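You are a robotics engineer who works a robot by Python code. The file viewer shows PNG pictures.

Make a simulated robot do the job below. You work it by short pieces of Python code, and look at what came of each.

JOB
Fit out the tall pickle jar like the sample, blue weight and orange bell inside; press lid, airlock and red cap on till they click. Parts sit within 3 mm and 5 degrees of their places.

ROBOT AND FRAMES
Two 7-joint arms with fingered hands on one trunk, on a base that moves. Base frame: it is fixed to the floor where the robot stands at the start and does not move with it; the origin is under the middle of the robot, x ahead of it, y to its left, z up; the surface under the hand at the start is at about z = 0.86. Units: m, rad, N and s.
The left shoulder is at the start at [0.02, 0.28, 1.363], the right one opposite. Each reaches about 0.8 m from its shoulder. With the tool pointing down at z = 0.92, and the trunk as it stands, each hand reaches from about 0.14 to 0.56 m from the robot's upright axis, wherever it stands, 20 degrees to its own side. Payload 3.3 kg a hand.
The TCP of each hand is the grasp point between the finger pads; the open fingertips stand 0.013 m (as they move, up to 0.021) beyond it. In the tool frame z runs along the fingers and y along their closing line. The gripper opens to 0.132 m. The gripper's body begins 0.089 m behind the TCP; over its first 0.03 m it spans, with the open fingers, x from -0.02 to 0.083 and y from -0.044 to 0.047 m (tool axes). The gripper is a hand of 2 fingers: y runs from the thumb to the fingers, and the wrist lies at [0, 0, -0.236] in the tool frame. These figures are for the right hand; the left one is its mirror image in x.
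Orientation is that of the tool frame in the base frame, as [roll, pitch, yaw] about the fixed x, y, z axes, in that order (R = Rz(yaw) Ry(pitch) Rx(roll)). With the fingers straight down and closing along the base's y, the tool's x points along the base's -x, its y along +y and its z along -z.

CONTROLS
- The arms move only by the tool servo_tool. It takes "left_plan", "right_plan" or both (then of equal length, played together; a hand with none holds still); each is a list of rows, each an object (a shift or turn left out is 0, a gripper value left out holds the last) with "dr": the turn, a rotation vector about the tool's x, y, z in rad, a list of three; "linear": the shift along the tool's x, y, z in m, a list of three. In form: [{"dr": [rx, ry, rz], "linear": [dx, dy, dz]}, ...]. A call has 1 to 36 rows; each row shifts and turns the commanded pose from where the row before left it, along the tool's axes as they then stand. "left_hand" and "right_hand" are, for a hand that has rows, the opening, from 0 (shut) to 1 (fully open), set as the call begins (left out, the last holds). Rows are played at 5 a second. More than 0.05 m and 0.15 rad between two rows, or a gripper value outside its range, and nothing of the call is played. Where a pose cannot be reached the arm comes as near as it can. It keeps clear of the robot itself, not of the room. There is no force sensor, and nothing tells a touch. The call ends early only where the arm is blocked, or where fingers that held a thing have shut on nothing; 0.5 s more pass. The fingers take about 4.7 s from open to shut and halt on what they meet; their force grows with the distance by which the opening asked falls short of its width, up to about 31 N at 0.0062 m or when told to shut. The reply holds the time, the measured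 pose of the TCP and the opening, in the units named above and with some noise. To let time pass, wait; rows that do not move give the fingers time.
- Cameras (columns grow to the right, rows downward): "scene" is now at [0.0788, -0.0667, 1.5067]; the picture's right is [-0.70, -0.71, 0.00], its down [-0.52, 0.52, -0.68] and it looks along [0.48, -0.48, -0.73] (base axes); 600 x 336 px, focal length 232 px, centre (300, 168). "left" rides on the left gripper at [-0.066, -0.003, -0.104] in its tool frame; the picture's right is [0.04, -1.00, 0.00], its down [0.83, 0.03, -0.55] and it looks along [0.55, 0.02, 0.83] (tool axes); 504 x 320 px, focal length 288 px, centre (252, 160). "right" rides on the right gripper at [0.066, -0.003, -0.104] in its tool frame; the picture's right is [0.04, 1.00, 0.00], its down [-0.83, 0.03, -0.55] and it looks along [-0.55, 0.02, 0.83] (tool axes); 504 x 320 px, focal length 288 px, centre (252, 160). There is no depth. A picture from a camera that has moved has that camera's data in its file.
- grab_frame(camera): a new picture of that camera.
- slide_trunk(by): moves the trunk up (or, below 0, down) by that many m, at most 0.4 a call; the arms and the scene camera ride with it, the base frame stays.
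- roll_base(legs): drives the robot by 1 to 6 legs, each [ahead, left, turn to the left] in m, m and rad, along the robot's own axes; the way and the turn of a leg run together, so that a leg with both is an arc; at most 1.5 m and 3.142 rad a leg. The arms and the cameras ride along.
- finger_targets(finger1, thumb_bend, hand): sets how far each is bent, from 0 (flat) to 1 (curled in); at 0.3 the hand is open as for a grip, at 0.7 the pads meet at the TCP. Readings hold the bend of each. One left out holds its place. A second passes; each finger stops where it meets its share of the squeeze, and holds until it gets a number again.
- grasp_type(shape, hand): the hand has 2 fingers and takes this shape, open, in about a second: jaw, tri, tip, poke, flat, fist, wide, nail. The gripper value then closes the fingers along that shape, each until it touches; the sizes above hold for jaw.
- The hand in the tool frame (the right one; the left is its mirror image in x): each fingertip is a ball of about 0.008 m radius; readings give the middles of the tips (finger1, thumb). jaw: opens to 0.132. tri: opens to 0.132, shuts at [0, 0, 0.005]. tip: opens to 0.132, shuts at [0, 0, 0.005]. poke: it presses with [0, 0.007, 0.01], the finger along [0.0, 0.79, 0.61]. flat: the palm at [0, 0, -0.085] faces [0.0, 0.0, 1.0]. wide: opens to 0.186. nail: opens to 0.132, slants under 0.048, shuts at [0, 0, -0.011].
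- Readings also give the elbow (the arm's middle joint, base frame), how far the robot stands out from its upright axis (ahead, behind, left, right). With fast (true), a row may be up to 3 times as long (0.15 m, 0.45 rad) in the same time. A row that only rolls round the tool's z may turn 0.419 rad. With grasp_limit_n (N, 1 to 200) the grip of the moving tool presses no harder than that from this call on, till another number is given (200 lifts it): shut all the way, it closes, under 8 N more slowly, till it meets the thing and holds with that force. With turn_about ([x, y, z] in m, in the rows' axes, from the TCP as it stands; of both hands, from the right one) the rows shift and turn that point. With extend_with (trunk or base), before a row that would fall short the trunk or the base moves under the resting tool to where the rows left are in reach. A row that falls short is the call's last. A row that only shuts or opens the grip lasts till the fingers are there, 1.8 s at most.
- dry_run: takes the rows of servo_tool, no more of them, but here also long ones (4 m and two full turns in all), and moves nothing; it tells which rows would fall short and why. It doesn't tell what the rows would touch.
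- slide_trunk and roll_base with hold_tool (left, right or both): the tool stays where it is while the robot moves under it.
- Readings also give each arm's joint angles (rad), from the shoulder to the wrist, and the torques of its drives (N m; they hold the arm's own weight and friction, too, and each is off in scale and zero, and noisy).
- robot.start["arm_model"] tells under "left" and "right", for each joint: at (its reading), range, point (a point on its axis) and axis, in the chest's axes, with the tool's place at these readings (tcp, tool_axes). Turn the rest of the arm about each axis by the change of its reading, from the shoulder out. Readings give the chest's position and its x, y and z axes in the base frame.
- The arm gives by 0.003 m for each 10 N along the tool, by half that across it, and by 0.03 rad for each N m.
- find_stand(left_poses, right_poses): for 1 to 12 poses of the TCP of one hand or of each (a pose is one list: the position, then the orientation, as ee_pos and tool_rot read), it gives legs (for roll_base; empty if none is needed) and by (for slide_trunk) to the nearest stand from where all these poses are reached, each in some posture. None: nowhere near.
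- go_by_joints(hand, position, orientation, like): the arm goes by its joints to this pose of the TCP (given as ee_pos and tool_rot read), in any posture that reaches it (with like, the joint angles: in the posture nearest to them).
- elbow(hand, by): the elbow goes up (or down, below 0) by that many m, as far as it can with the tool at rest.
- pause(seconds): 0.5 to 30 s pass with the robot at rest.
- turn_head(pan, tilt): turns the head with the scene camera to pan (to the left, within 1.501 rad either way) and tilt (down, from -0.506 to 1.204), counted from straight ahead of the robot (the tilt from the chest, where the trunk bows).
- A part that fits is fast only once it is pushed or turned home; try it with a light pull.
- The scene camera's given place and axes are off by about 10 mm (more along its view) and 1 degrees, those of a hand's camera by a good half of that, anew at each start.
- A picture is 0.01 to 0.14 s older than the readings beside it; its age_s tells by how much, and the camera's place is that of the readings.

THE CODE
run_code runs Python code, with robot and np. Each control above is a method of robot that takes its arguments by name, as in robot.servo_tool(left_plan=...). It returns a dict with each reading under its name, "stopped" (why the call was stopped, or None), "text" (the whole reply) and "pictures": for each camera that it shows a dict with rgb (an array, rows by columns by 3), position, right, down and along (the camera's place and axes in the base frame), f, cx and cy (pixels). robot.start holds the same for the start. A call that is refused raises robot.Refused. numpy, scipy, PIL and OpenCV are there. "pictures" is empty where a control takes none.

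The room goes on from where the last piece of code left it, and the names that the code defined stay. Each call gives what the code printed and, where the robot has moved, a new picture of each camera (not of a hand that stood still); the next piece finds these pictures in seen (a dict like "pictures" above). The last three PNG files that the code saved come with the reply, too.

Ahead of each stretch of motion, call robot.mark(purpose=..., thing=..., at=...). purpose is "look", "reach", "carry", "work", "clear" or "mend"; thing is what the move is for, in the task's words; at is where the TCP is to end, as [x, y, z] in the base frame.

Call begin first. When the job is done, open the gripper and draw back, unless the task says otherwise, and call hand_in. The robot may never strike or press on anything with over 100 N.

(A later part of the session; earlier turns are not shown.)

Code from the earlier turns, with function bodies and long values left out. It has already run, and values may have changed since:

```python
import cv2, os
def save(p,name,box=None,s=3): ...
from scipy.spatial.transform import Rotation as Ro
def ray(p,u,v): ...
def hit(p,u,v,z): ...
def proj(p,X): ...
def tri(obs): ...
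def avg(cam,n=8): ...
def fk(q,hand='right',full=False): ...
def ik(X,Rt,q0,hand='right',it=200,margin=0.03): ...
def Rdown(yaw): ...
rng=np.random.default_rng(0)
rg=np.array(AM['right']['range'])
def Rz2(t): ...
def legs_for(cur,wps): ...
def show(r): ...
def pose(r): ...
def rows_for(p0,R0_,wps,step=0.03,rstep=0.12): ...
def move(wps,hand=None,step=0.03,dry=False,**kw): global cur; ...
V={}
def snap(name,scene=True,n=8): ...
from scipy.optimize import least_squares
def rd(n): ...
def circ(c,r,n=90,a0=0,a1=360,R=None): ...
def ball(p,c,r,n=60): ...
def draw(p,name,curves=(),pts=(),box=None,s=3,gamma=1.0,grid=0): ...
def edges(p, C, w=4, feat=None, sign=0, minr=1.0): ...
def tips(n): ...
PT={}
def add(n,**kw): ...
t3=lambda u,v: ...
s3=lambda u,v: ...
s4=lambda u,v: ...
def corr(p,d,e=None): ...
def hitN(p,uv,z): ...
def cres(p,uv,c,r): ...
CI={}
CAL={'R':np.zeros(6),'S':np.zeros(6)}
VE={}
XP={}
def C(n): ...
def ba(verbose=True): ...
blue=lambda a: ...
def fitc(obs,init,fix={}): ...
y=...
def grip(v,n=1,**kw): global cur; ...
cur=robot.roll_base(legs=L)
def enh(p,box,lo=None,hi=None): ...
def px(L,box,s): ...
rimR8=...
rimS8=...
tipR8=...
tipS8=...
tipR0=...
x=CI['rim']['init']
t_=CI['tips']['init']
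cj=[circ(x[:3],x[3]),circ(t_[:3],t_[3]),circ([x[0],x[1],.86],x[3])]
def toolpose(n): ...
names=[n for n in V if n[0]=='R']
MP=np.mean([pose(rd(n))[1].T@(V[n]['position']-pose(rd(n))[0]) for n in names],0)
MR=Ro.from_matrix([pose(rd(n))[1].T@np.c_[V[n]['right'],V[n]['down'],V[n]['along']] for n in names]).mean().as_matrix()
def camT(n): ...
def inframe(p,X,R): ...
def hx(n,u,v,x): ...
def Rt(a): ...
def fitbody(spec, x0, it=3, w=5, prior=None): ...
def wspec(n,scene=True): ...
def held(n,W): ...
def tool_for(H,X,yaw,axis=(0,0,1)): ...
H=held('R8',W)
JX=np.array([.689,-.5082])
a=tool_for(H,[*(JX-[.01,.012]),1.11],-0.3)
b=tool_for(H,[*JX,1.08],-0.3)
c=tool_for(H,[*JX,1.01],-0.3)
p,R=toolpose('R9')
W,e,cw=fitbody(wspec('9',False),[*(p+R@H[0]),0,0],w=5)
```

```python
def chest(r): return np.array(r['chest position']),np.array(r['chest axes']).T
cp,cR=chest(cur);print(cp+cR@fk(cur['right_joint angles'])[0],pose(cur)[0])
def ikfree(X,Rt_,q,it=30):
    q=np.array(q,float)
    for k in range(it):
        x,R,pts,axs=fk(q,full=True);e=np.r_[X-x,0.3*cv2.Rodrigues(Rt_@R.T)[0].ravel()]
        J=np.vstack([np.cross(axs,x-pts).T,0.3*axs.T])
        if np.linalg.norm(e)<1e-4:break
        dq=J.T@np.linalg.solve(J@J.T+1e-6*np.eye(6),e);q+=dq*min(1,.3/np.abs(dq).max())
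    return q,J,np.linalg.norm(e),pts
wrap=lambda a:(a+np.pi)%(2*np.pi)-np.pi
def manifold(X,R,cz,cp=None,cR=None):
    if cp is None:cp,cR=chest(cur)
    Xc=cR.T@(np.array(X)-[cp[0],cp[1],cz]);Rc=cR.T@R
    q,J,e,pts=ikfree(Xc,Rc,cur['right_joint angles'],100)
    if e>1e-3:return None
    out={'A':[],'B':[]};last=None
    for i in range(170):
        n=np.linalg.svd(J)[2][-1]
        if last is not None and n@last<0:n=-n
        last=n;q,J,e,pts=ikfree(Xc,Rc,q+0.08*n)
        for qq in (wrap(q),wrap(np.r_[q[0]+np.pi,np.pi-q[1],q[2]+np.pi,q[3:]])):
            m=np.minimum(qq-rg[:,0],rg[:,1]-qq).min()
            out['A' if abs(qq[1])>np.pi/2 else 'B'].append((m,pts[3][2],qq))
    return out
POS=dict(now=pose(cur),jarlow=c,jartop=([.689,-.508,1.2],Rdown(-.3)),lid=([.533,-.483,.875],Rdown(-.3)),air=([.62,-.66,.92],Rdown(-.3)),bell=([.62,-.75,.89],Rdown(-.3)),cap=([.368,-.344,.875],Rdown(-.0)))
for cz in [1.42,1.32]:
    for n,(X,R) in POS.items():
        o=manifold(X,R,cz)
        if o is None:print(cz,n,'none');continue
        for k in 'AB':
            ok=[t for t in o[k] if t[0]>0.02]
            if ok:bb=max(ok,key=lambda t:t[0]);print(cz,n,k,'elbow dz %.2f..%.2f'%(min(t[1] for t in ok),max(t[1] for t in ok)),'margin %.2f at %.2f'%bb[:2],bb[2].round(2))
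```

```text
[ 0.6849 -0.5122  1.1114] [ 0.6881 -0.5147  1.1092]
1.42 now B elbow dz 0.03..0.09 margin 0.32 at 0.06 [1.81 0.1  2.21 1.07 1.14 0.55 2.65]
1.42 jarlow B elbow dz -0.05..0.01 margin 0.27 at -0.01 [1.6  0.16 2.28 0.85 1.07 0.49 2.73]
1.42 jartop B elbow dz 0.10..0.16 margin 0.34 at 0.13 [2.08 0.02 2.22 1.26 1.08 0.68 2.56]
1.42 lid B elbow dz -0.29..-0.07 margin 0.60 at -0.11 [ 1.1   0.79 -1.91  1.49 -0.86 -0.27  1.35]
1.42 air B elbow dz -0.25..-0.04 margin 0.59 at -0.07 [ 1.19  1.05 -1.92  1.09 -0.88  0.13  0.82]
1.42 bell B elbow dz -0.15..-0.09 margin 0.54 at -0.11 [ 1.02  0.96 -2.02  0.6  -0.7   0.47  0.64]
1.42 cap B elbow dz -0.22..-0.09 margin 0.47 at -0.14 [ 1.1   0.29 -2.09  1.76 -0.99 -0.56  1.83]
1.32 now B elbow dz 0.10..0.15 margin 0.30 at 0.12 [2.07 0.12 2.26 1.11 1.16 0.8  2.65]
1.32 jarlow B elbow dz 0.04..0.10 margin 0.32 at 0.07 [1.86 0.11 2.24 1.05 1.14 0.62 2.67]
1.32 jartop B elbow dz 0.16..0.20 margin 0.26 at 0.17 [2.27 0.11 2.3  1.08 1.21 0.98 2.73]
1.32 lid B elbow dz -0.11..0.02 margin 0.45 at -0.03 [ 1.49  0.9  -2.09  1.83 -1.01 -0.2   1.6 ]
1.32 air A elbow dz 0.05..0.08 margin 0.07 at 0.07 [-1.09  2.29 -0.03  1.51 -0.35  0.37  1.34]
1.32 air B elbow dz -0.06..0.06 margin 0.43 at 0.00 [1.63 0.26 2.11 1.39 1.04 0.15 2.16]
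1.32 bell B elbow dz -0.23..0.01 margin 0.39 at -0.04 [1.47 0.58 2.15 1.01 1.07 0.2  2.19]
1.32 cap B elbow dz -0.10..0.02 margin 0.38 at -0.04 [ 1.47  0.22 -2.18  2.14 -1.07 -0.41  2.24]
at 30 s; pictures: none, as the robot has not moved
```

```python
def allsol(X,R,cz,N=120):
    cp,cR=chest(cur);Xc=cR.T@(np.array(X)-[cp[0],cp[1],cz]);Rc=cR.T@R;out=[]
    for i in range(N):
        q0=rng.uniform(rg[:,0],rg[:,1])
        q,J,e,pts=ikfree(Xc,Rc,q0,40)
        if e>1e-3:continue
        sh=pts[1];w=pts[5]-sh;w/=np.linalg.norm(w);up=np.array([0,0,1.])-w*w[2];up/=np.linalg.norm(up);rt=np.cross(w,up);el=pts[3]-sh
        sw=np.degrees(np.arctan2(el@rt,el@up))
        for qq in (wrap(q),wrap(np.r_[q[0]+np.pi,np.pi-q[1],q[2]+np.pi,q[3:]])):
            m=np.minimum(qq-rg[:,0],rg[:,1]-qq).min()
            if m>-0.05:out.append((sw,m,pts[3][2],qq))
    return sorted(out,key=lambda t:t[0])
def lst(o):
    l=-999
    for t in o:
        if t[0]-l>12:print('   sw %4.0f m %.2f ez %.2f'%t[:3],t[3].round(2));l=t[0]
for n in ['now','jarlow','jartop','lid','air','bell','cap']:
    print(n);lst(allsol(*POS[n],1.42))
```

```text
now
   sw  -47 m -0.05 ez 0.01 [1.63 0.08 1.78 0.84 1.52 0.2  2.93]
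   sw  -33 m 0.25 ez 0.05 [1.78 0.09 2.14 1.04 1.22 0.5  2.71]
   sw  -21 m 0.13 ez 0.08 [1.92 0.15 2.43 1.18 0.86 0.67 2.45]
   sw   18 m -0.04 ez 0.09 [-1.12  2.61  0.28  1.24 -0.64  0.73  1.48]
   sw   30 m 0.09 ez 0.06 [ 1.9   0.64 -2.48  1.11 -1.05  0.6   1.19]
   sw   44 m 0.06 ez 0.03 [ 1.71  0.69 -2.    0.92 -1.4   0.34  0.93]
jarlow
   sw -180 m 0.10 ez -0.18 [ 0.75  0.28  0.    0.99  0.77 -1.91 -1.82]
   sw -163 m 0.16 ez -0.15 [ 0.91  0.26 -0.1   0.68  1.28 -1.85 -2.29]
   sw -148 m 0.10 ez -0.13 [ 0.98  0.23 -0.03  0.57  1.37 -1.76 -2.41]
   sw  -92 m 0.00 ez -0.09 [ 1.16  0.17  0.4   0.34  1.46 -1.3  -2.63]
   sw  -30 m -0.01 ez -0.03 [1.48 0.17 1.96 0.62 1.33 0.26 3.01]
   sw  -18 m -0.00 ez -0.05 [ 1.39  0.22  1.63  0.34  1.46 -0.05 -3.  ]
   sw   -0 m 0.01 ez -0.04 [ 1.36  0.27  1.24  0.09  1.45 -0.42 -2.76]
   sw   14 m 0.00 ez -0.05 [ 1.32  0.48 -0.97  0.14 -1.46 -0.48  0.28]
   sw   27 m 0.03 ez -0.05 [ 1.38  0.53 -1.55  0.42 -1.44  0.04  0.59]
   sw   58 m -0.02 ez -0.06 [ 1.37  0.42  2.08  0.01  1.43  0.4  -2.94]
   sw   86 m 0.00 ez -0.08 [ 1.12  0.51 -0.12  0.32 -1.47 -1.22  0.15]
   sw  117 m 0.02 ez -0.11 [ 1.03  0.46  0.2   0.41 -1.44 -1.5   0.07]
   sw  148 m 0.09 ez -0.13 [ 0.95  0.39  0.47  0.55 -1.38 -1.74 -0.06]
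   sw  160 m 0.15 ez -0.14 [ 0.91  0.34  0.56  0.64 -1.32 -1.82 -0.15]
   sw  176 m 0.11 ez -0.17 [ 0.84  0.26  0.63  0.83 -1.1  -1.9  -0.38]
jartop
   sw  -46 m -0.03 ez 0.09 [ 1.89 -0.02  1.84  1.07  1.49  0.4   2.81]
   sw  -33 m 0.28 ez 0.12 [2.03 0.01 2.14 1.22 1.19 0.63 2.63]
   sw  -14 m -0.01 ez 0.16 [2.23 0.12 2.58 1.38 0.55 0.82 2.24]
   sw   24 m -0.03 ez 0.14 [-0.91  2.59  0.4   1.3  -0.94  0.73  1.35]
   sw   40 m 0.08 ez 0.10 [-1.08  2.48  0.85  1.14 -1.37  0.51  1.09]
lid
   sw -180 m 0.40 ez -0.29 [ 0.04  0.02  0.18  1.56  0.29 -1.6  -1.33]
   sw -162 m -0.03 ez -0.27 [ 0.27 -0.06  0.15  1.3   1.49 -1.47 -2.48]
   sw  -87 m -0.03 ez -0.17 [ 0.89 -0.43  1.51  1.4   1.2  -0.56  2.99]
   sw  -68 m 0.01 ez -0.13 [ 1.1  -0.39  1.9   1.46  1.01 -0.37  2.81]
   sw  -56 m 0.08 ez -0.11 [ 1.24 -0.32  2.16  1.49  0.85 -0.26  2.68]
   sw  -43 m 0.16 ez -0.08 [ 1.35 -0.22  2.41  1.52  0.68 -0.17  2.53]
   sw   28 m -0.04 ez -0.06 [ 1.43  0.58 -2.61  1.55 -0.46 -0.09  1.68]
   sw   41 m 0.27 ez -0.08 [ 1.3   0.7  -2.3   1.52 -0.66 -0.16  1.52]
   sw   57 m 0.60 ez -0.11 [ 1.1   0.8  -1.9   1.49 -0.87 -0.27  1.35]
   sw   76 m 0.37 ez -0.15 [ 0.79  0.82 -1.36  1.43 -1.09 -0.45  1.15]
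   sw   91 m 0.23 ez -0.18 [ 0.57  0.76 -0.96  1.39 -1.23 -0.6   1.01]
   sw  103 m 0.13 ez -0.20 [ 0.44  0.69 -0.68  1.36 -1.34 -0.74  0.89]
   sw  130 m -0.03 ez -0.24 [ 0.27  0.46 -0.14  1.3  -1.5  -1.09  0.64]
   sw  170 m 0.10 ez -0.28 [ 0.18  0.12  0.44  1.35 -1.36 -1.55  0.04]
air
   sw -180 m 0.37 ez -0.25 [ 0.32  0.27  0.67  1.23  0.06 -1.64 -1.64]
   sw -160 m 0.33 ez -0.23 [ 0.52  0.28  0.54  0.97  1.13 -1.52 -2.6 ]
   sw -147 m 0.19 ez -0.21 [ 0.61  0.26  0.64  0.88  1.28 -1.39 -2.82]
   sw -107 m -0.05 ez -0.17 [ 0.87  0.23  1.17  0.8   1.38 -0.86  3.05]
   sw  -89 m 0.13 ez -0.15 [ 0.99  0.23  1.48  0.84  1.33 -0.56  2.87]
   sw  -70 m 0.26 ez -0.12 [ 1.14  0.25  1.82  0.93  1.21 -0.25  2.66]
   sw  -53 m 0.43 ez -0.09 [ 1.28  0.31  2.12  1.02  1.04 -0.01  2.44]
   sw  -32 m 0.06 ez -0.05 [1.45 0.43 2.51 1.14 0.7  0.22 2.12]
   sw   22 m -0.03 ez -0.04 [ 1.49  0.94 -2.6   1.18 -0.5   0.3   1.15]
   sw   36 m 0.43 ez -0.06 [ 1.29  1.03 -2.13  1.12 -0.78  0.19  0.91]
   sw   50 m 0.47 ez -0.08 [ 1.04  1.06 -1.62  1.04 -0.99  0.03  0.7 ]
   sw   63 m 0.32 ez -0.11 [ 0.82  1.03 -1.16  0.96 -1.15 -0.15  0.52]
   sw   80 m 0.18 ez -0.13 [ 0.61  0.95 -0.64  0.88 -1.28 -0.42  0.32]
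   sw   97 m 0.11 ez -0.16 [ 0.5   0.85 -0.24  0.82 -1.36 -0.69  0.15]
   sw  116 m 0.08 ez -0.18 [ 0.44  0.73  0.15  0.8  -1.38 -0.99 -0.04]
   sw  140 m 0.14 ez -0.20 [ 0.4   0.6   0.51  0.84 -1.33 -1.3  -0.27]
   sw  152 m 0.23 ez -0.22 [ 0.39  0.51  0.67  0.91 -1.24 -1.44 -0.44]
   sw  171 m 0.41 ez -0.24 [ 0.36  0.36  0.81  1.09 -0.87 -1.6  -0.87]
bell
   sw -172 m 0.61 ez -0.22 [ 0.44  0.45  0.82  0.78  0.23 -1.4  -2.  ]
   sw -160 m 0.67 ez -0.21 [ 0.52  0.45  0.83  0.71  0.5  -1.34 -2.27]
   sw -143 m 0.50 ez -0.19 [ 0.61  0.46  0.88  0.6   0.71 -1.24 -2.5 ]
   sw -130 m 0.39 ez -0.18 [ 0.67  0.48  0.94  0.52  0.79 -1.16 -2.61]
   sw -118 m 0.32 ez -0.17 [ 0.71  0.5   0.99  0.46  0.84 -1.09 -2.68]
   sw  -44 m 0.15 ez -0.14 [ 0.84  0.61  1.21  0.18  0.92 -0.79 -2.83]
   sw  -26 m 0.07 ez -0.13 [ 0.86  0.65  1.22  0.11  0.91 -0.75 -2.82]
   sw   -7 m 0.32 ez -0.13 [ 0.92  0.87 -1.73  0.35 -0.9   0.43  0.37]
   sw    6 m -0.04 ez -0.12 [ 0.77  0.82 -0.07 -0.01 -0.86 -0.71 -0.82]
   sw   24 m 0.06 ez -0.13 [ 0.7   0.83 -0.02  0.1  -0.91 -0.74 -0.75]
   sw   64 m 0.21 ez -0.15 [ 0.58  0.82  0.14  0.25 -0.92 -0.85 -0.74]
   sw   81 m 0.27 ez -0.15 [ 0.54  0.81  0.23  0.3  -0.91 -0.91 -0.77]
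   sw  105 m 0.36 ez -0.16 [ 0.48  0.77  0.38  0.4  -0.88 -1.02 -0.83]
   sw  117 m 0.41 ez -0.17 [ 0.45  0.75  0.47  0.45 -0.85 -1.08 -0.88]
   sw  132 m 0.49 ez -0.18 [ 0.41  0.7   0.58  0.53 -0.79 -1.17 -0.97]
   sw  150 m 0.60 ez -0.20 [ 0.38  0.63  0.71  0.63 -0.65 -1.28 -1.14]
   sw  163 m 0.65 ez -0.21 [ 0.37  0.56  0.79  0.73 -0.45 -1.36 -1.35]
   sw  177 m 0.60 ez -0.22 [ 0.39  0.48  0.82  0.8  -0.1  -1.41 -1.69]
cap
   sw -177 m 0.40 ez -0.29 [-0.2   0.06 -0.36  1.82 -0.46 -1.61 -0.35]
   sw   39 m -0.03 ez -0.08 [ 1.37 -0.   -2.59  1.81 -0.59 -0.4   2.11]
   sw   62 m 0.34 ez -0.12 [ 1.18  0.23 -2.23  1.78 -0.89 -0.51  1.9 ]
   sw   75 m 0.41 ez -0.15 [ 1.04  0.32 -1.99  1.75 -1.06 -0.6   1.78]
   sw   89 m 0.24 ez -0.18 [ 0.86  0.38 -1.72  1.72 -1.23 -0.71  1.66]
   sw  103 m 0.10 ez -0.21 [ 0.69  0.4  -1.46  1.69 -1.37 -0.82  1.56]
   sw  172 m 0.17 ez -0.29 [-0.    0.14 -0.93  1.71  1.29 -1.65 -1.53]
at 30 s; pictures: none, as the robot has not moved
```

```python
def bestA(X,R,cz):
    o=[t for t in allsol(X,R,cz,150) if t[3][1]>1.57]
    return max(o,key=lambda t:t[1]) if o else None
print(bestA(*c,1.29),bestA(*pose(cur),1.29))
cur=robot.slide_trunk(by=-0.13,hold_tool='right');show(cur)
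snap('10',n=16)
p,R=toolpose('R10');print(p)
W,e,cw=fitbody(wspec('10',False),[*(p+R@H[0]),0,0],w=5);print(W,e)
print(move([b,c],dry=True,step=0.01))
bx=(150,0,370,130);draw(enh(C('R10'),bx),'a.png',box=bx,s=7,grid=10)
draw(C('S10'),'b.png',cw+cj,box=(270,90,340,200),s=11,gamma=.7)
bx=(0,0,170,110);draw(enh(C('R10'),bx),'c.png',box=bx,s=9,grid=10)
```

```text
(np.float64(26.028583664720454), np.float64(0.004145944601347207), np.float64(0.09087730058161475), array([-1.1213,  2.5615,  0.5866,  1.0914, -1.1001,  0.71  ,  1.1756])) (np.float64(24.457386267271257), np.float64(-0.03461309968217341), np.float64(0.11867289607990524), array([-1.0219,  2.6002,  0.6771,  0.9339, -1.4416,  0.7636,  0.9135]))
{'stopped': None, 't': 33.1, 'right_ee_pos': [0.687, -0.5157, 1.1084], 'right_tool_rot': [3.138, -0.064, 2.844], 'right_finger_gap': 0.0159, 'right_fingertips': [[-0.0001, 0.0178, 0.0054], [-0.0006, -0.0143, 0.0039]], 'right_joint angles': [-1.005, 2.564, 0.742, 0.984, -1.468, 0.702, 0.935], 'right_joint torques': [13.52, 3.87, 3.15, -2.37, 0.01, -0.02, 0.04], 'right_elbow': [0.4918, -0.5735, 1.4089], 'robot x, y, heading': [0.0964, -0.275, 0.401], 'chest position': [0.1042, -0.2802, 1.2916]}
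[ 0.6864 -0.5139  1.1079]
[ 0.6819 -0.5121  1.09    0.004  -0.0111] 0.26
every row is in reach
right fingertips at the last pose, as now bent (base frame): [[0.697, -0.493, 1.022], [0.688, -0.523, 1.023]]
at 33 s; pictures: scene, left, a.png, b.png, c.png
```

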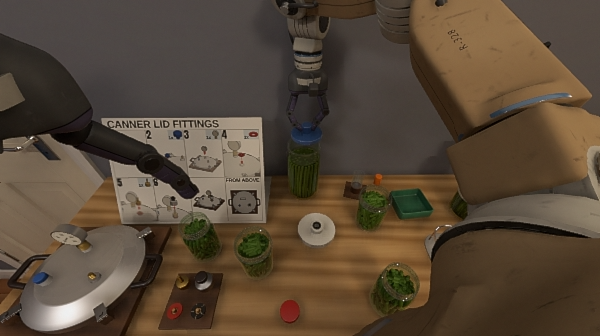

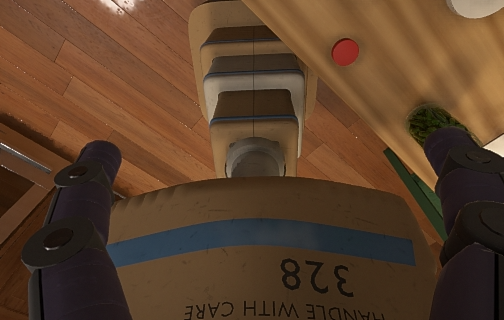

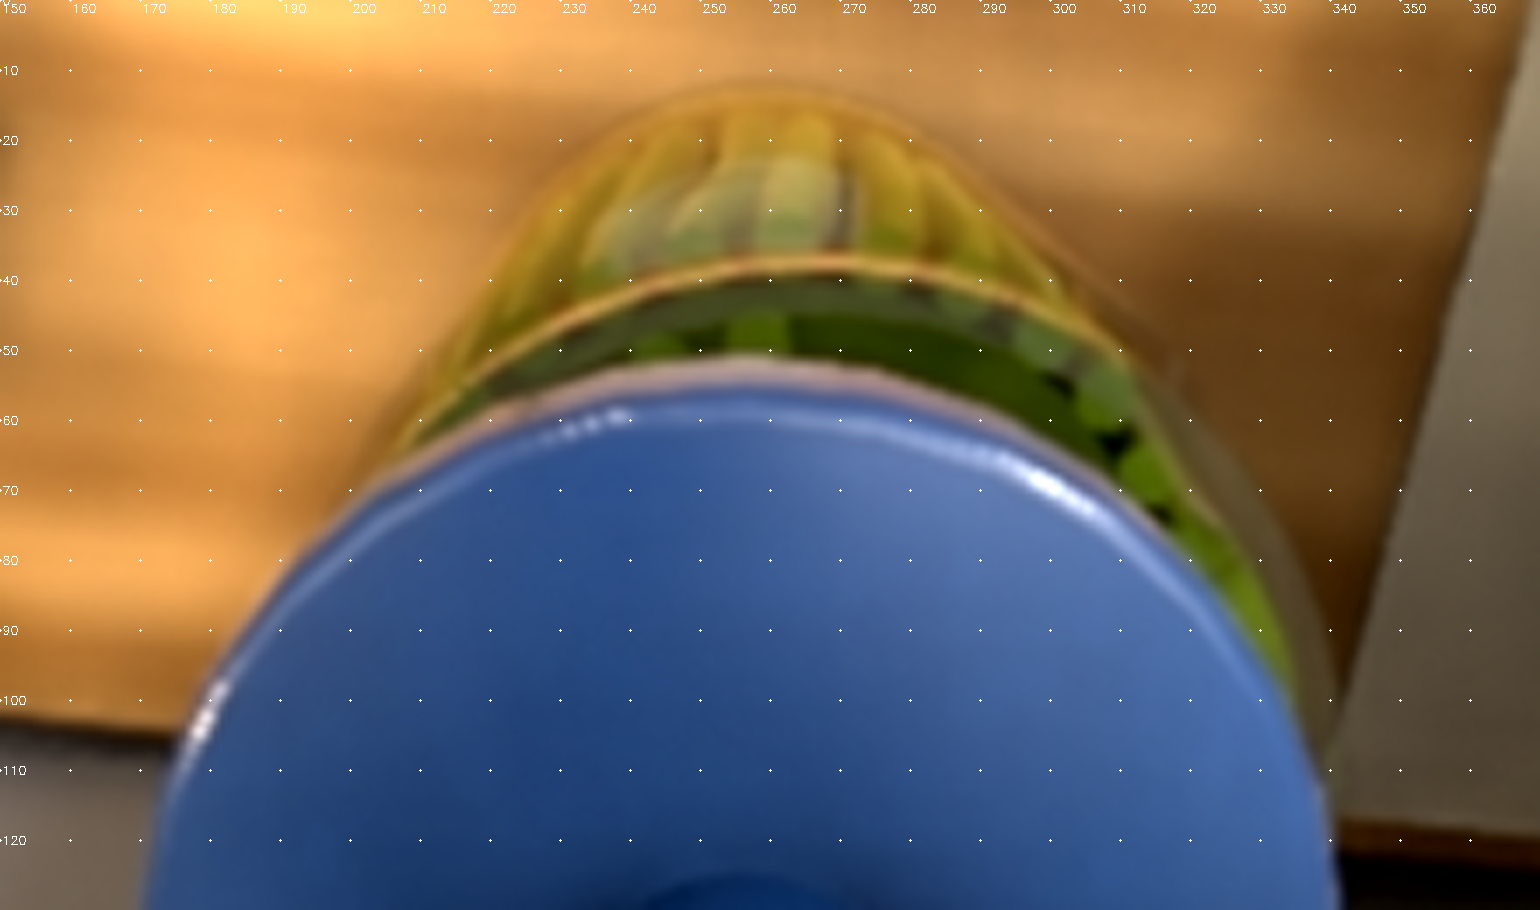

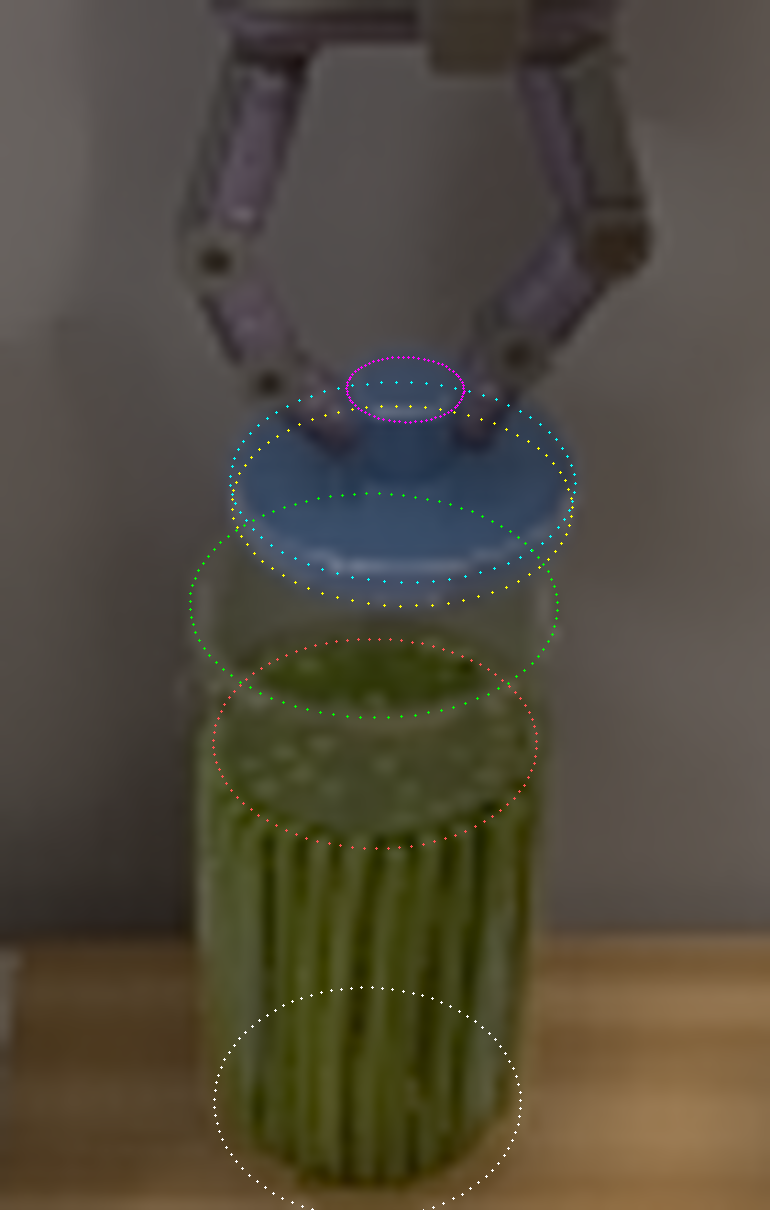

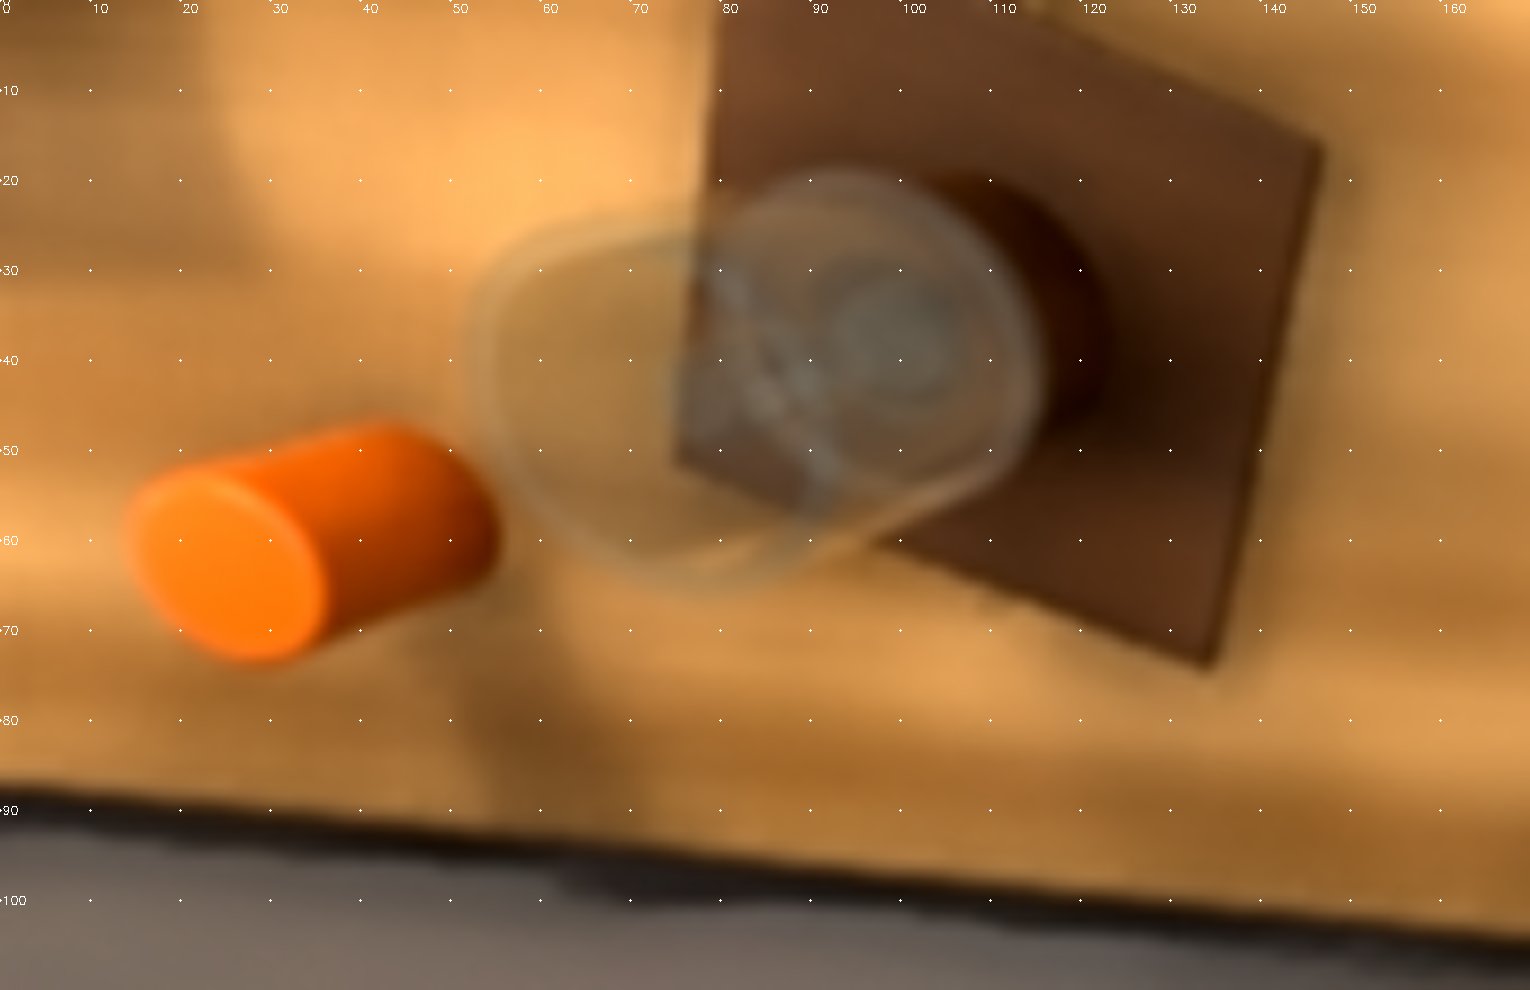

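```python
CI['rim']['obs']['R10']=px([(570,338),(690,295),(830,283),(950,300),(1050,337),(1185,435),(1255,525),(1305,630),(1320,700)],(150,0),7)
add('bell',R10=(228/9,567/9));add('st1',R10=(1325/9,146/9));add('st2',R10=(1213/9,670/9));add('st3',R10=(672/9,463/9),S8=(330+406/14,145+884/14))
ba(False)
for n in ['bell','st1','st2','st3','cap','grom']:print(n,XP[n])
p,R=toolpose('R10');W,e,cw=fitbody(wspec('10',False),W,w=3);print(W,e,p,pose(cur)[0])
H=held('R10',W);JX=CI['rim']['init'][:2].copy()
def here():
    # best present tool pose: mean of reading and camera-implied pose
    c=robot.grab_frame(camera='right')['pictures']['right'];c=corr(c,np.zeros(6));R=np.c_[c['right'],c['down'],c['along']]@MR.T
    return c['position']-R@MP,R
b=tool_for(H,[*JX,1.078],-0.3);b2=tool_for(H,[*JX,1.062],-0.3)
t=move([b,b2],dry=True,step=0.01);print(t)
if 'every row' in t:
    move([b,b2],step=0.01);print(here()[0]-b2[0])
    snap('11',n=16)
    p,R=toolpose('R11');W,e,cw=fitbody(wspec('11',False),[*(p+R@H[0]),0,0],w=3);print(W,e)
    x=CI['rim']['init'];cj=[circ(x[:3],.045),circ(x[:3],.048)]
    draw(C('R11'),'a.png',cj,box=(130,0,380,230),s=5,gamma=.7)
    draw(C('S11'),'b.png',cw+cj,box=(270,90,340,200),s=11,gamma=.7)
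```

```text
disc [0.884  0.0755 0.8701 0.0414] [0.0011 0.0007 0.0017 0.0003] {'R2': 0.12, 'R3': 0.16, 'R4': 0.2, 'S4': 0.4}
knobc [0.8834 0.0758 0.8953 0.0137] [0.0011 0.0007 0.0016 0.0002] {'R2': 0.18, 'R3': 0.26, 'R4': 0.24, 'R5': 0.17, 'R6': 0.25}
rim [ 0.6888 -0.5085  1.0493  0.0463] [0.0011 0.0008 0.0016 0.0003] {'R8': 0.51, 'S8': 0.42, 'R10': 0.14}
tips [ 0.6889 -0.5087  1.0025  0.0428] [0.0012 0.0009 0.0016 0.0002] {'R8': 0.38, 'S8': 0.29, 'R0': 0.54}
R [ 0.0002 -0.0086 -0.0026 -0.0097 -0.0062  0.0021] [0.0007 0.0007 0.0014 0.0024 0.0024 0.0019]
S [-0.0098 -0.0051  0.0063  0.0032 -0.0148 -0.0094] [0.0015 0.0021 0.0016 0.0028 0.0018 0.0014]
cost 80.29418585167858 527
bell [ 0.6216 -0.7512  0.8944]
st1 [ 0.6138 -0.6149  0.8635]
st2 [ 0.6679 -0.6578  0.8625]
st3 [ 0.6255 -0.7107  0.8657]
cap [ 0.3676 -0.3434  0.8685]
grom [ 0.5332 -0.4832  0.8853]
[ 0.682  -0.5123  1.0902  0.003  -0.0103] 0.26 [ 0.6864 -0.5141  1.1081] [ 0.687  -0.5157  1.1084]
right hand would fall short: row 2 (row 2: joint 2, 5 at its end (1 is at the shoulder); short by 0.008 m and 0.017 rad; another posture of the arm reaches the last pose; with extend_with the robot looks for a place from which the rows are in reach)
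right fingertips at the last pose, as now bent (base frame): [[0.697, -0.493, 1.074], [0.688, -0.523, 1.075]]
at 33 s; pictures: scene
```

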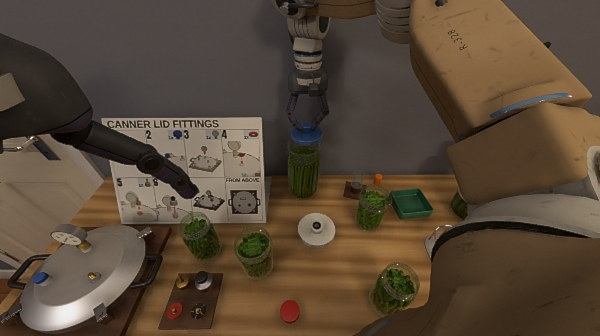

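```python
def margins(X,R,bx,by,hd,cz):
    cR=Ro.from_euler('z',hd).as_matrix()@Ro.from_euler('y',0.011).as_matrix();cp=np.array([bx+.007,by-.005,cz])
    Xc=cR.T@(np.array(X)-cp);Rc=cR.T@R;best={'A':-9,'B':-9}
    q,J,e,pts=ikfree(Xc,Rc,[1.5,.8,-2.2,1.5,-1,0,1.3],60)
    if e>1e-3:return best
    for sg in (1,-1):
        q1,J1=q.copy(),J;last=np.linalg.svd(J)[2][-1]*sg
        for i in range(25):
            for qq in (wrap(q1),wrap(np.r_[q1[0]+np.pi,np.pi-q1[1],q1[2]+np.pi,q1[3:]])):
                if qq[4]<0:
                    k='A' if qq[1]>1.57 else 'B';best[k]=max(best[k],np.minimum(qq-rg[:,0],rg[:,1]-qq).min())
            n=np.linalg.svd(J1)[2][-1];n*=np.sign(n@last);last=n;q1,J1,e,pts=ikfree(Xc,Rc,q1+0.07*n)
    return best
POS['jartop']=([.689,-.508,1.2],Rdown(-.3));POS['jarmid']=([.689,-.508,1.13],Rdown(-.3))
for hd in [0.4,0.55,0.7]:
    for cz in [1.29,1.36,1.42]:
        print(hd,cz,' | '.join('%s %.2f %.2f'%(n,*margins(X,R,.0964,-.275,hd,cz).values()) for n,(X,R) in POS.items()))
```

```text
0.4 1.29 now -0.04 0.06 | jarlow 0.00 0.19 | jartop -0.24 -0.20 | lid -0.03 0.41 | air 0.19 0.31 | bell 0.05 0.40 | cap -0.39 0.29 | jarmid -0.02 0.08
0.4 1.36 now 0.03 0.16 | jarlow -0.05 0.28 | jartop -0.02 0.08 | lid -0.24 0.52 | air -0.12 0.48 | bell -0.35 0.57 | cap -0.49 0.40 | jarmid 0.07 0.18
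0.4 1.42 now -0.01 0.26 | jarlow -0.18 0.35 | jartop 0.07 0.16 | lid -0.45 0.61 | air -0.40 0.60 | bell -0.74 0.53 | cap -0.62 0.46 | jarmid 0.04 0.26
0.55 1.29 now 0.21 0.02 | jarlow 0.25 0.15 | jartop 0.04 -0.10 | lid 0.06 0.40 | air 0.62 0.21 | bell 0.36 0.35 | cap -0.35 0.16 | jarmid 0.19 0.02
0.55 1.36 now 0.28 0.13 | jarlow 0.14 0.26 | jartop 0.19 0.02 | lid -0.23 0.54 | air 0.09 0.51 | bell -0.20 0.66 | cap -0.48 0.39 | jarmid 0.29 0.12
0.55 1.42 now 0.21 0.22 | jarlow -0.04 0.36 | jartop 0.28 0.11 | lid -0.46 0.67 | air -0.32 0.69 | bell -0.74 0.80 | cap -0.60 0.48 | jarmid 0.27 0.20
0.7 1.29 now 0.31 -0.12 | jarlow 0.43 0.03 | jartop 0.15 -0.21 | lid 0.19 0.32 | air 0.56 0.01 | bell 0.75 0.08 | cap -0.36 0.04 | jarmid 0.28 -0.13
0.7 1.36 now 0.42 -0.01 | jarlow 0.39 0.19 | jartop 0.28 -0.13 | lid -0.21 0.53 | air 0.75 0.25 | bell 0.94 0.34 | cap -0.49 0.30 | jarmid 0.40 -0.04
0.7 1.42 now 0.49 0.12 | jarlow 0.13 0.35 | jartop 0.38 -0.06 | lid -0.49 0.74 | air -0.17 0.87 | bell -1.01 0.97 | cap -0.62 0.48 | jarmid 0.48 0.09
at 33 s; pictures: none, as the robot has not moved
```

```python
cur=robot.roll_base(legs=[[0,0,0.24]],hold_tool='right');show(cur)
t=move([b,b2],dry=True,step=0.01);print(t)
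if 'every row' in t and cur['stopped'] is None:
    move([b,b2],step=0.01);print(here()[0]-b2[0])
    snap('11',n=16)
    p,R=toolpose('R11');W,e,cw=fitbody(wspec('11',False),[*(p+R@H[0]),0,0],w=3);print(W,e)
    x=CI['rim']['init'];cj=[circ(x[:3],.045),circ(x[:3],.048)]
    draw(C('R11'),'a.png',cj,box=(130,0,380,230),s=5,gamma=.7)
    draw(C('S11'),'b.png',cw+cj,box=(310,90,390,210),s=10,gamma=.7)
```

```text
{'stopped': None, 't': 35.7, 'right_ee_pos': [0.6868, -0.5162, 1.1074], 'right_tool_rot': [3.137, -0.058, 2.846], 'right_finger_gap': 0.0159, 'right_fingertips': [[-0.0001, 0.0178, 0.0054], [-0.0006, -0.0143, 0.0039]], 'right_joint angles': [-0.553, 2.114, 0.478, 1.473, -1.485, 0.518, 1.131], 'right_joint torques': [8.21, 10.52, 4.82, -2.02, -0.06, 0.17, -0.01], 'right_elbow': [0.5167, -0.6222, 1.4163], 'robot x, y, heading': [0.0982, -0.2797, 0.645], 'chest position': [0.1038, -0.28, 1.2915]}
every row is in reach
right fingertips at the last pose, as now bent (base frame): [[0.697, -0.492, 1.075], [0.688, -0.522, 1.076]]
{'stopped': None, 't': 37.0, 'right_ee_pos': [0.6922, -0.5097, 1.0798], 'right_tool_rot': [-3.135, -0.072, 2.844], 'right_finger_gap': 0.0159, 'right_fingertips': [[-0.0001, 0.0178, 0.0054], [-0.0006, -0.0143, 0.0039]], 'right_joint angles': [-0.611, 2.169, 0.37, 1.475, -1.314, 0.567, 1.194], 'right_joint torques': [9.55, 9.1, 4.42, -2.18, -0.11, 0.03, -0.06], 'right_elbow': [0.5207, -0.6079, 1.4176], 'robot x, y, heading': [0.0982, -0.2797, 0.643], 'chest position': [0.1039, -0.2797, 1.2912]}
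err mm [-1.1564  0.5226 -0.1422] rot [-0.0021  0.0026  0.0027]
[ 0.0001 -0.0001  0.0003]
[ 0.6892 -0.5088  1.0619 -0.0127  0.0025] 0.34
at 37 s; pictures: scene, right, left, a.png, b.png
```

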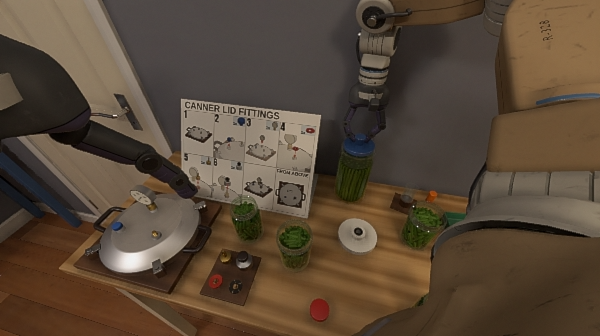

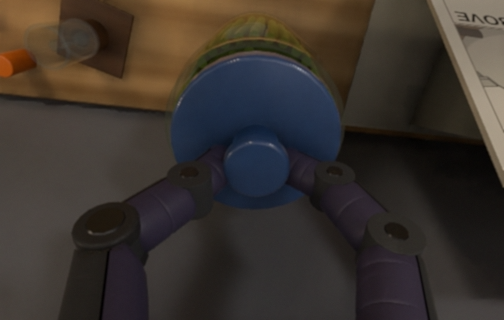

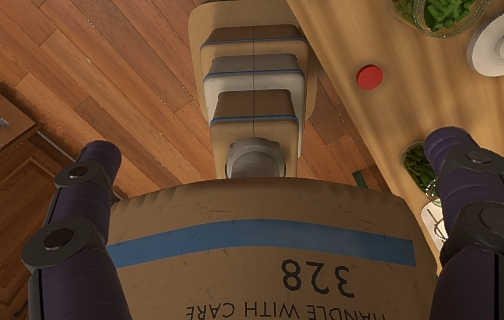

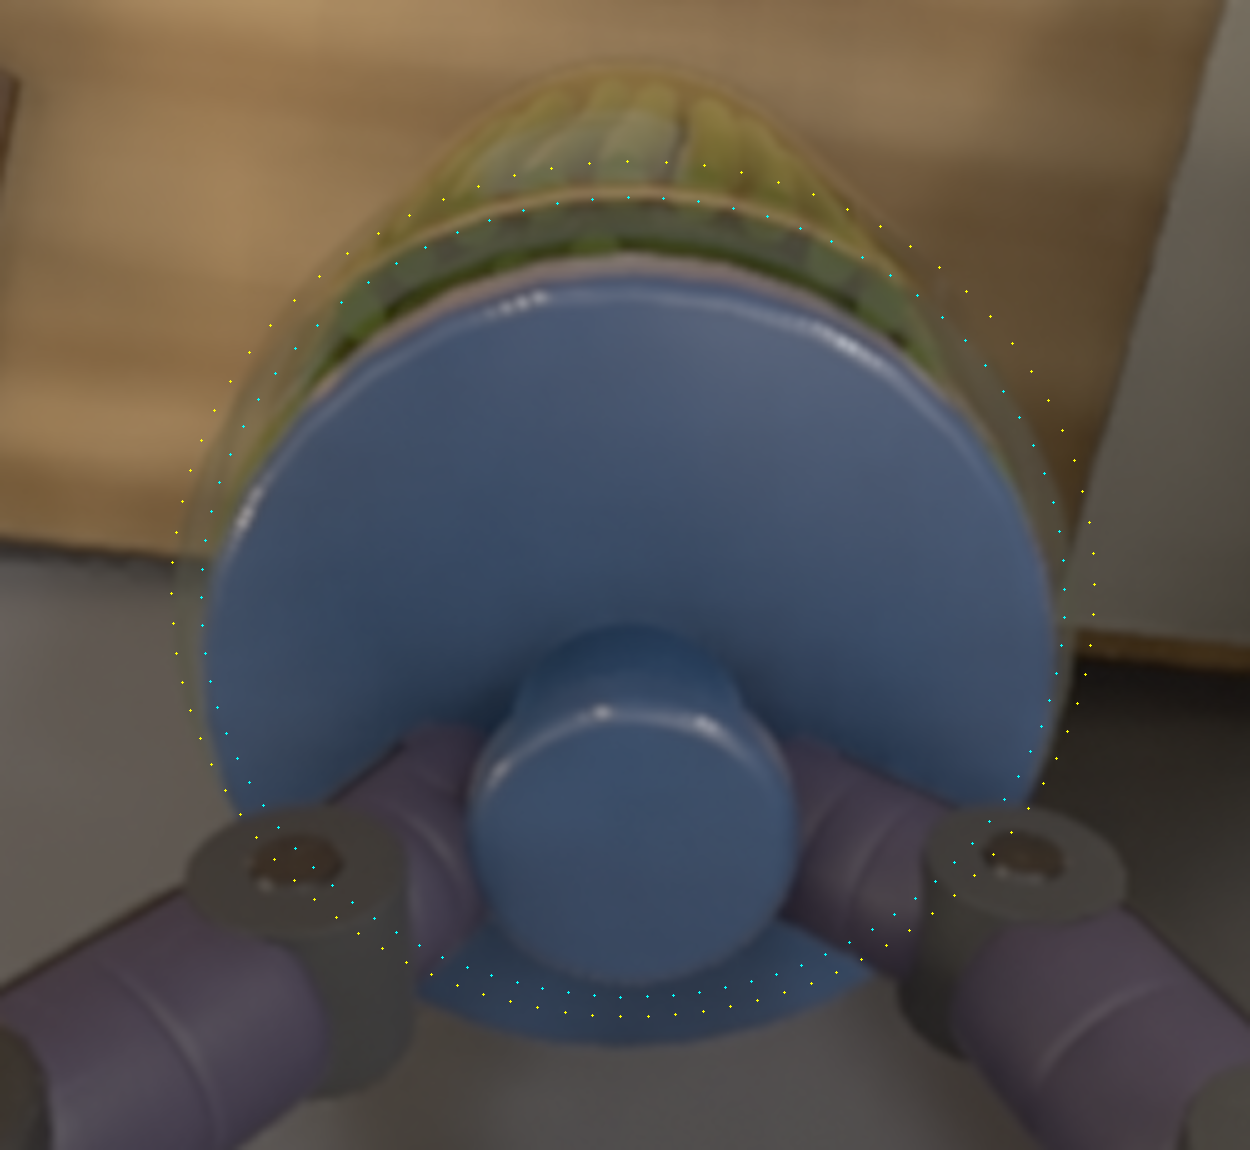

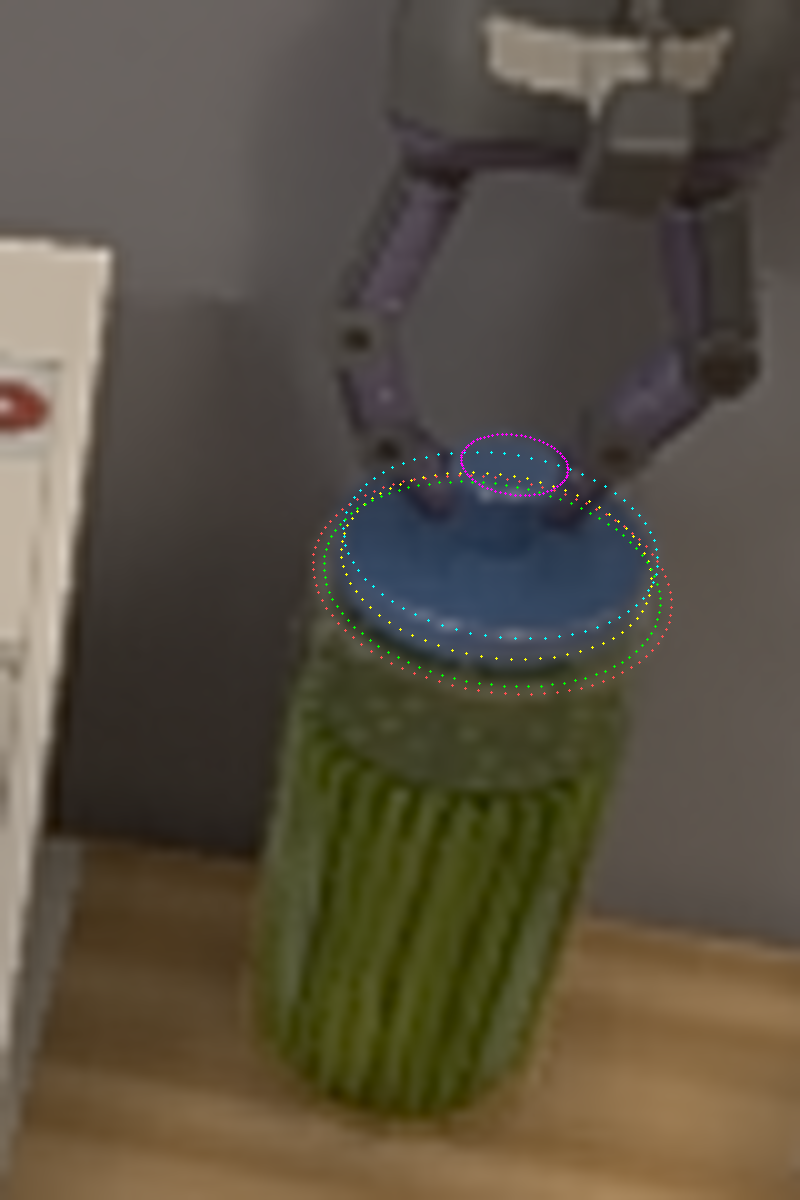

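```python
def gray(n):
    g=V[n]['f32'].mean(2);return np.clip((g/np.percentile(g,99))**.7*255,0,255).astype(np.uint8)
def track(a,bs,boxes,tag=None,maxn=25):
    ga=gray(a);m=np.zeros_like(ga)
    for x0,y0,x1,y1 in boxes:m[y0:y1,x0:x1]=255
    m[:5]=0;m[-5:]=0;m[:,:5]=0;m[:,-5:]=0
    P=cv2.goodFeaturesToTrack(ga,maxn,0.03,10,mask=m,blockSize=5);k=0
    for b_ in bs:
        gb=gray(b_);Q,s1,_=cv2.calcOpticalFlowPyrLK(ga,gb,P,None,winSize=(15,15),maxLevel=3);P2,s2,_=cv2.calcOpticalFlowPyrLK(gb,ga,Q,None,winSize=(15,15),maxLevel=3)
        for i,(p_,q_,p2) in enumerate(zip(P[:,0],Q[:,0],P2[:,0])):
            if s1[i] and s2[i] and np.linalg.norm(p_-p2)<.4:
                X,res=tri([(C(a),*(p_+.5)),(C(b_),*(q_+.5))])
                if np.abs(res).max()<3: add('_%s_%d'%(a,i),**{a:p_+.5,b_:q_+.5});k+=1
    return k
pts=[XP[n] for n in ['st1','st2','st3','bell']]
bx=(0,0,170,110);draw(enh(C('R11'),bx),'a.png',[np.array(pts)],box=bx,s=9)
bx=(150,0,370,170);draw(enh(C('R11'),bx,20,110),'b.png',box=bx,s=7,grid=10)
print((proj(C('R11'),np.array(pts))*9).round())
```

```text
[[1215.  127.]
 [1103.  694.]
 [ 520.  467.]
 [  25.  576.]]
at 37 s; pictures: a.png, b.png
```

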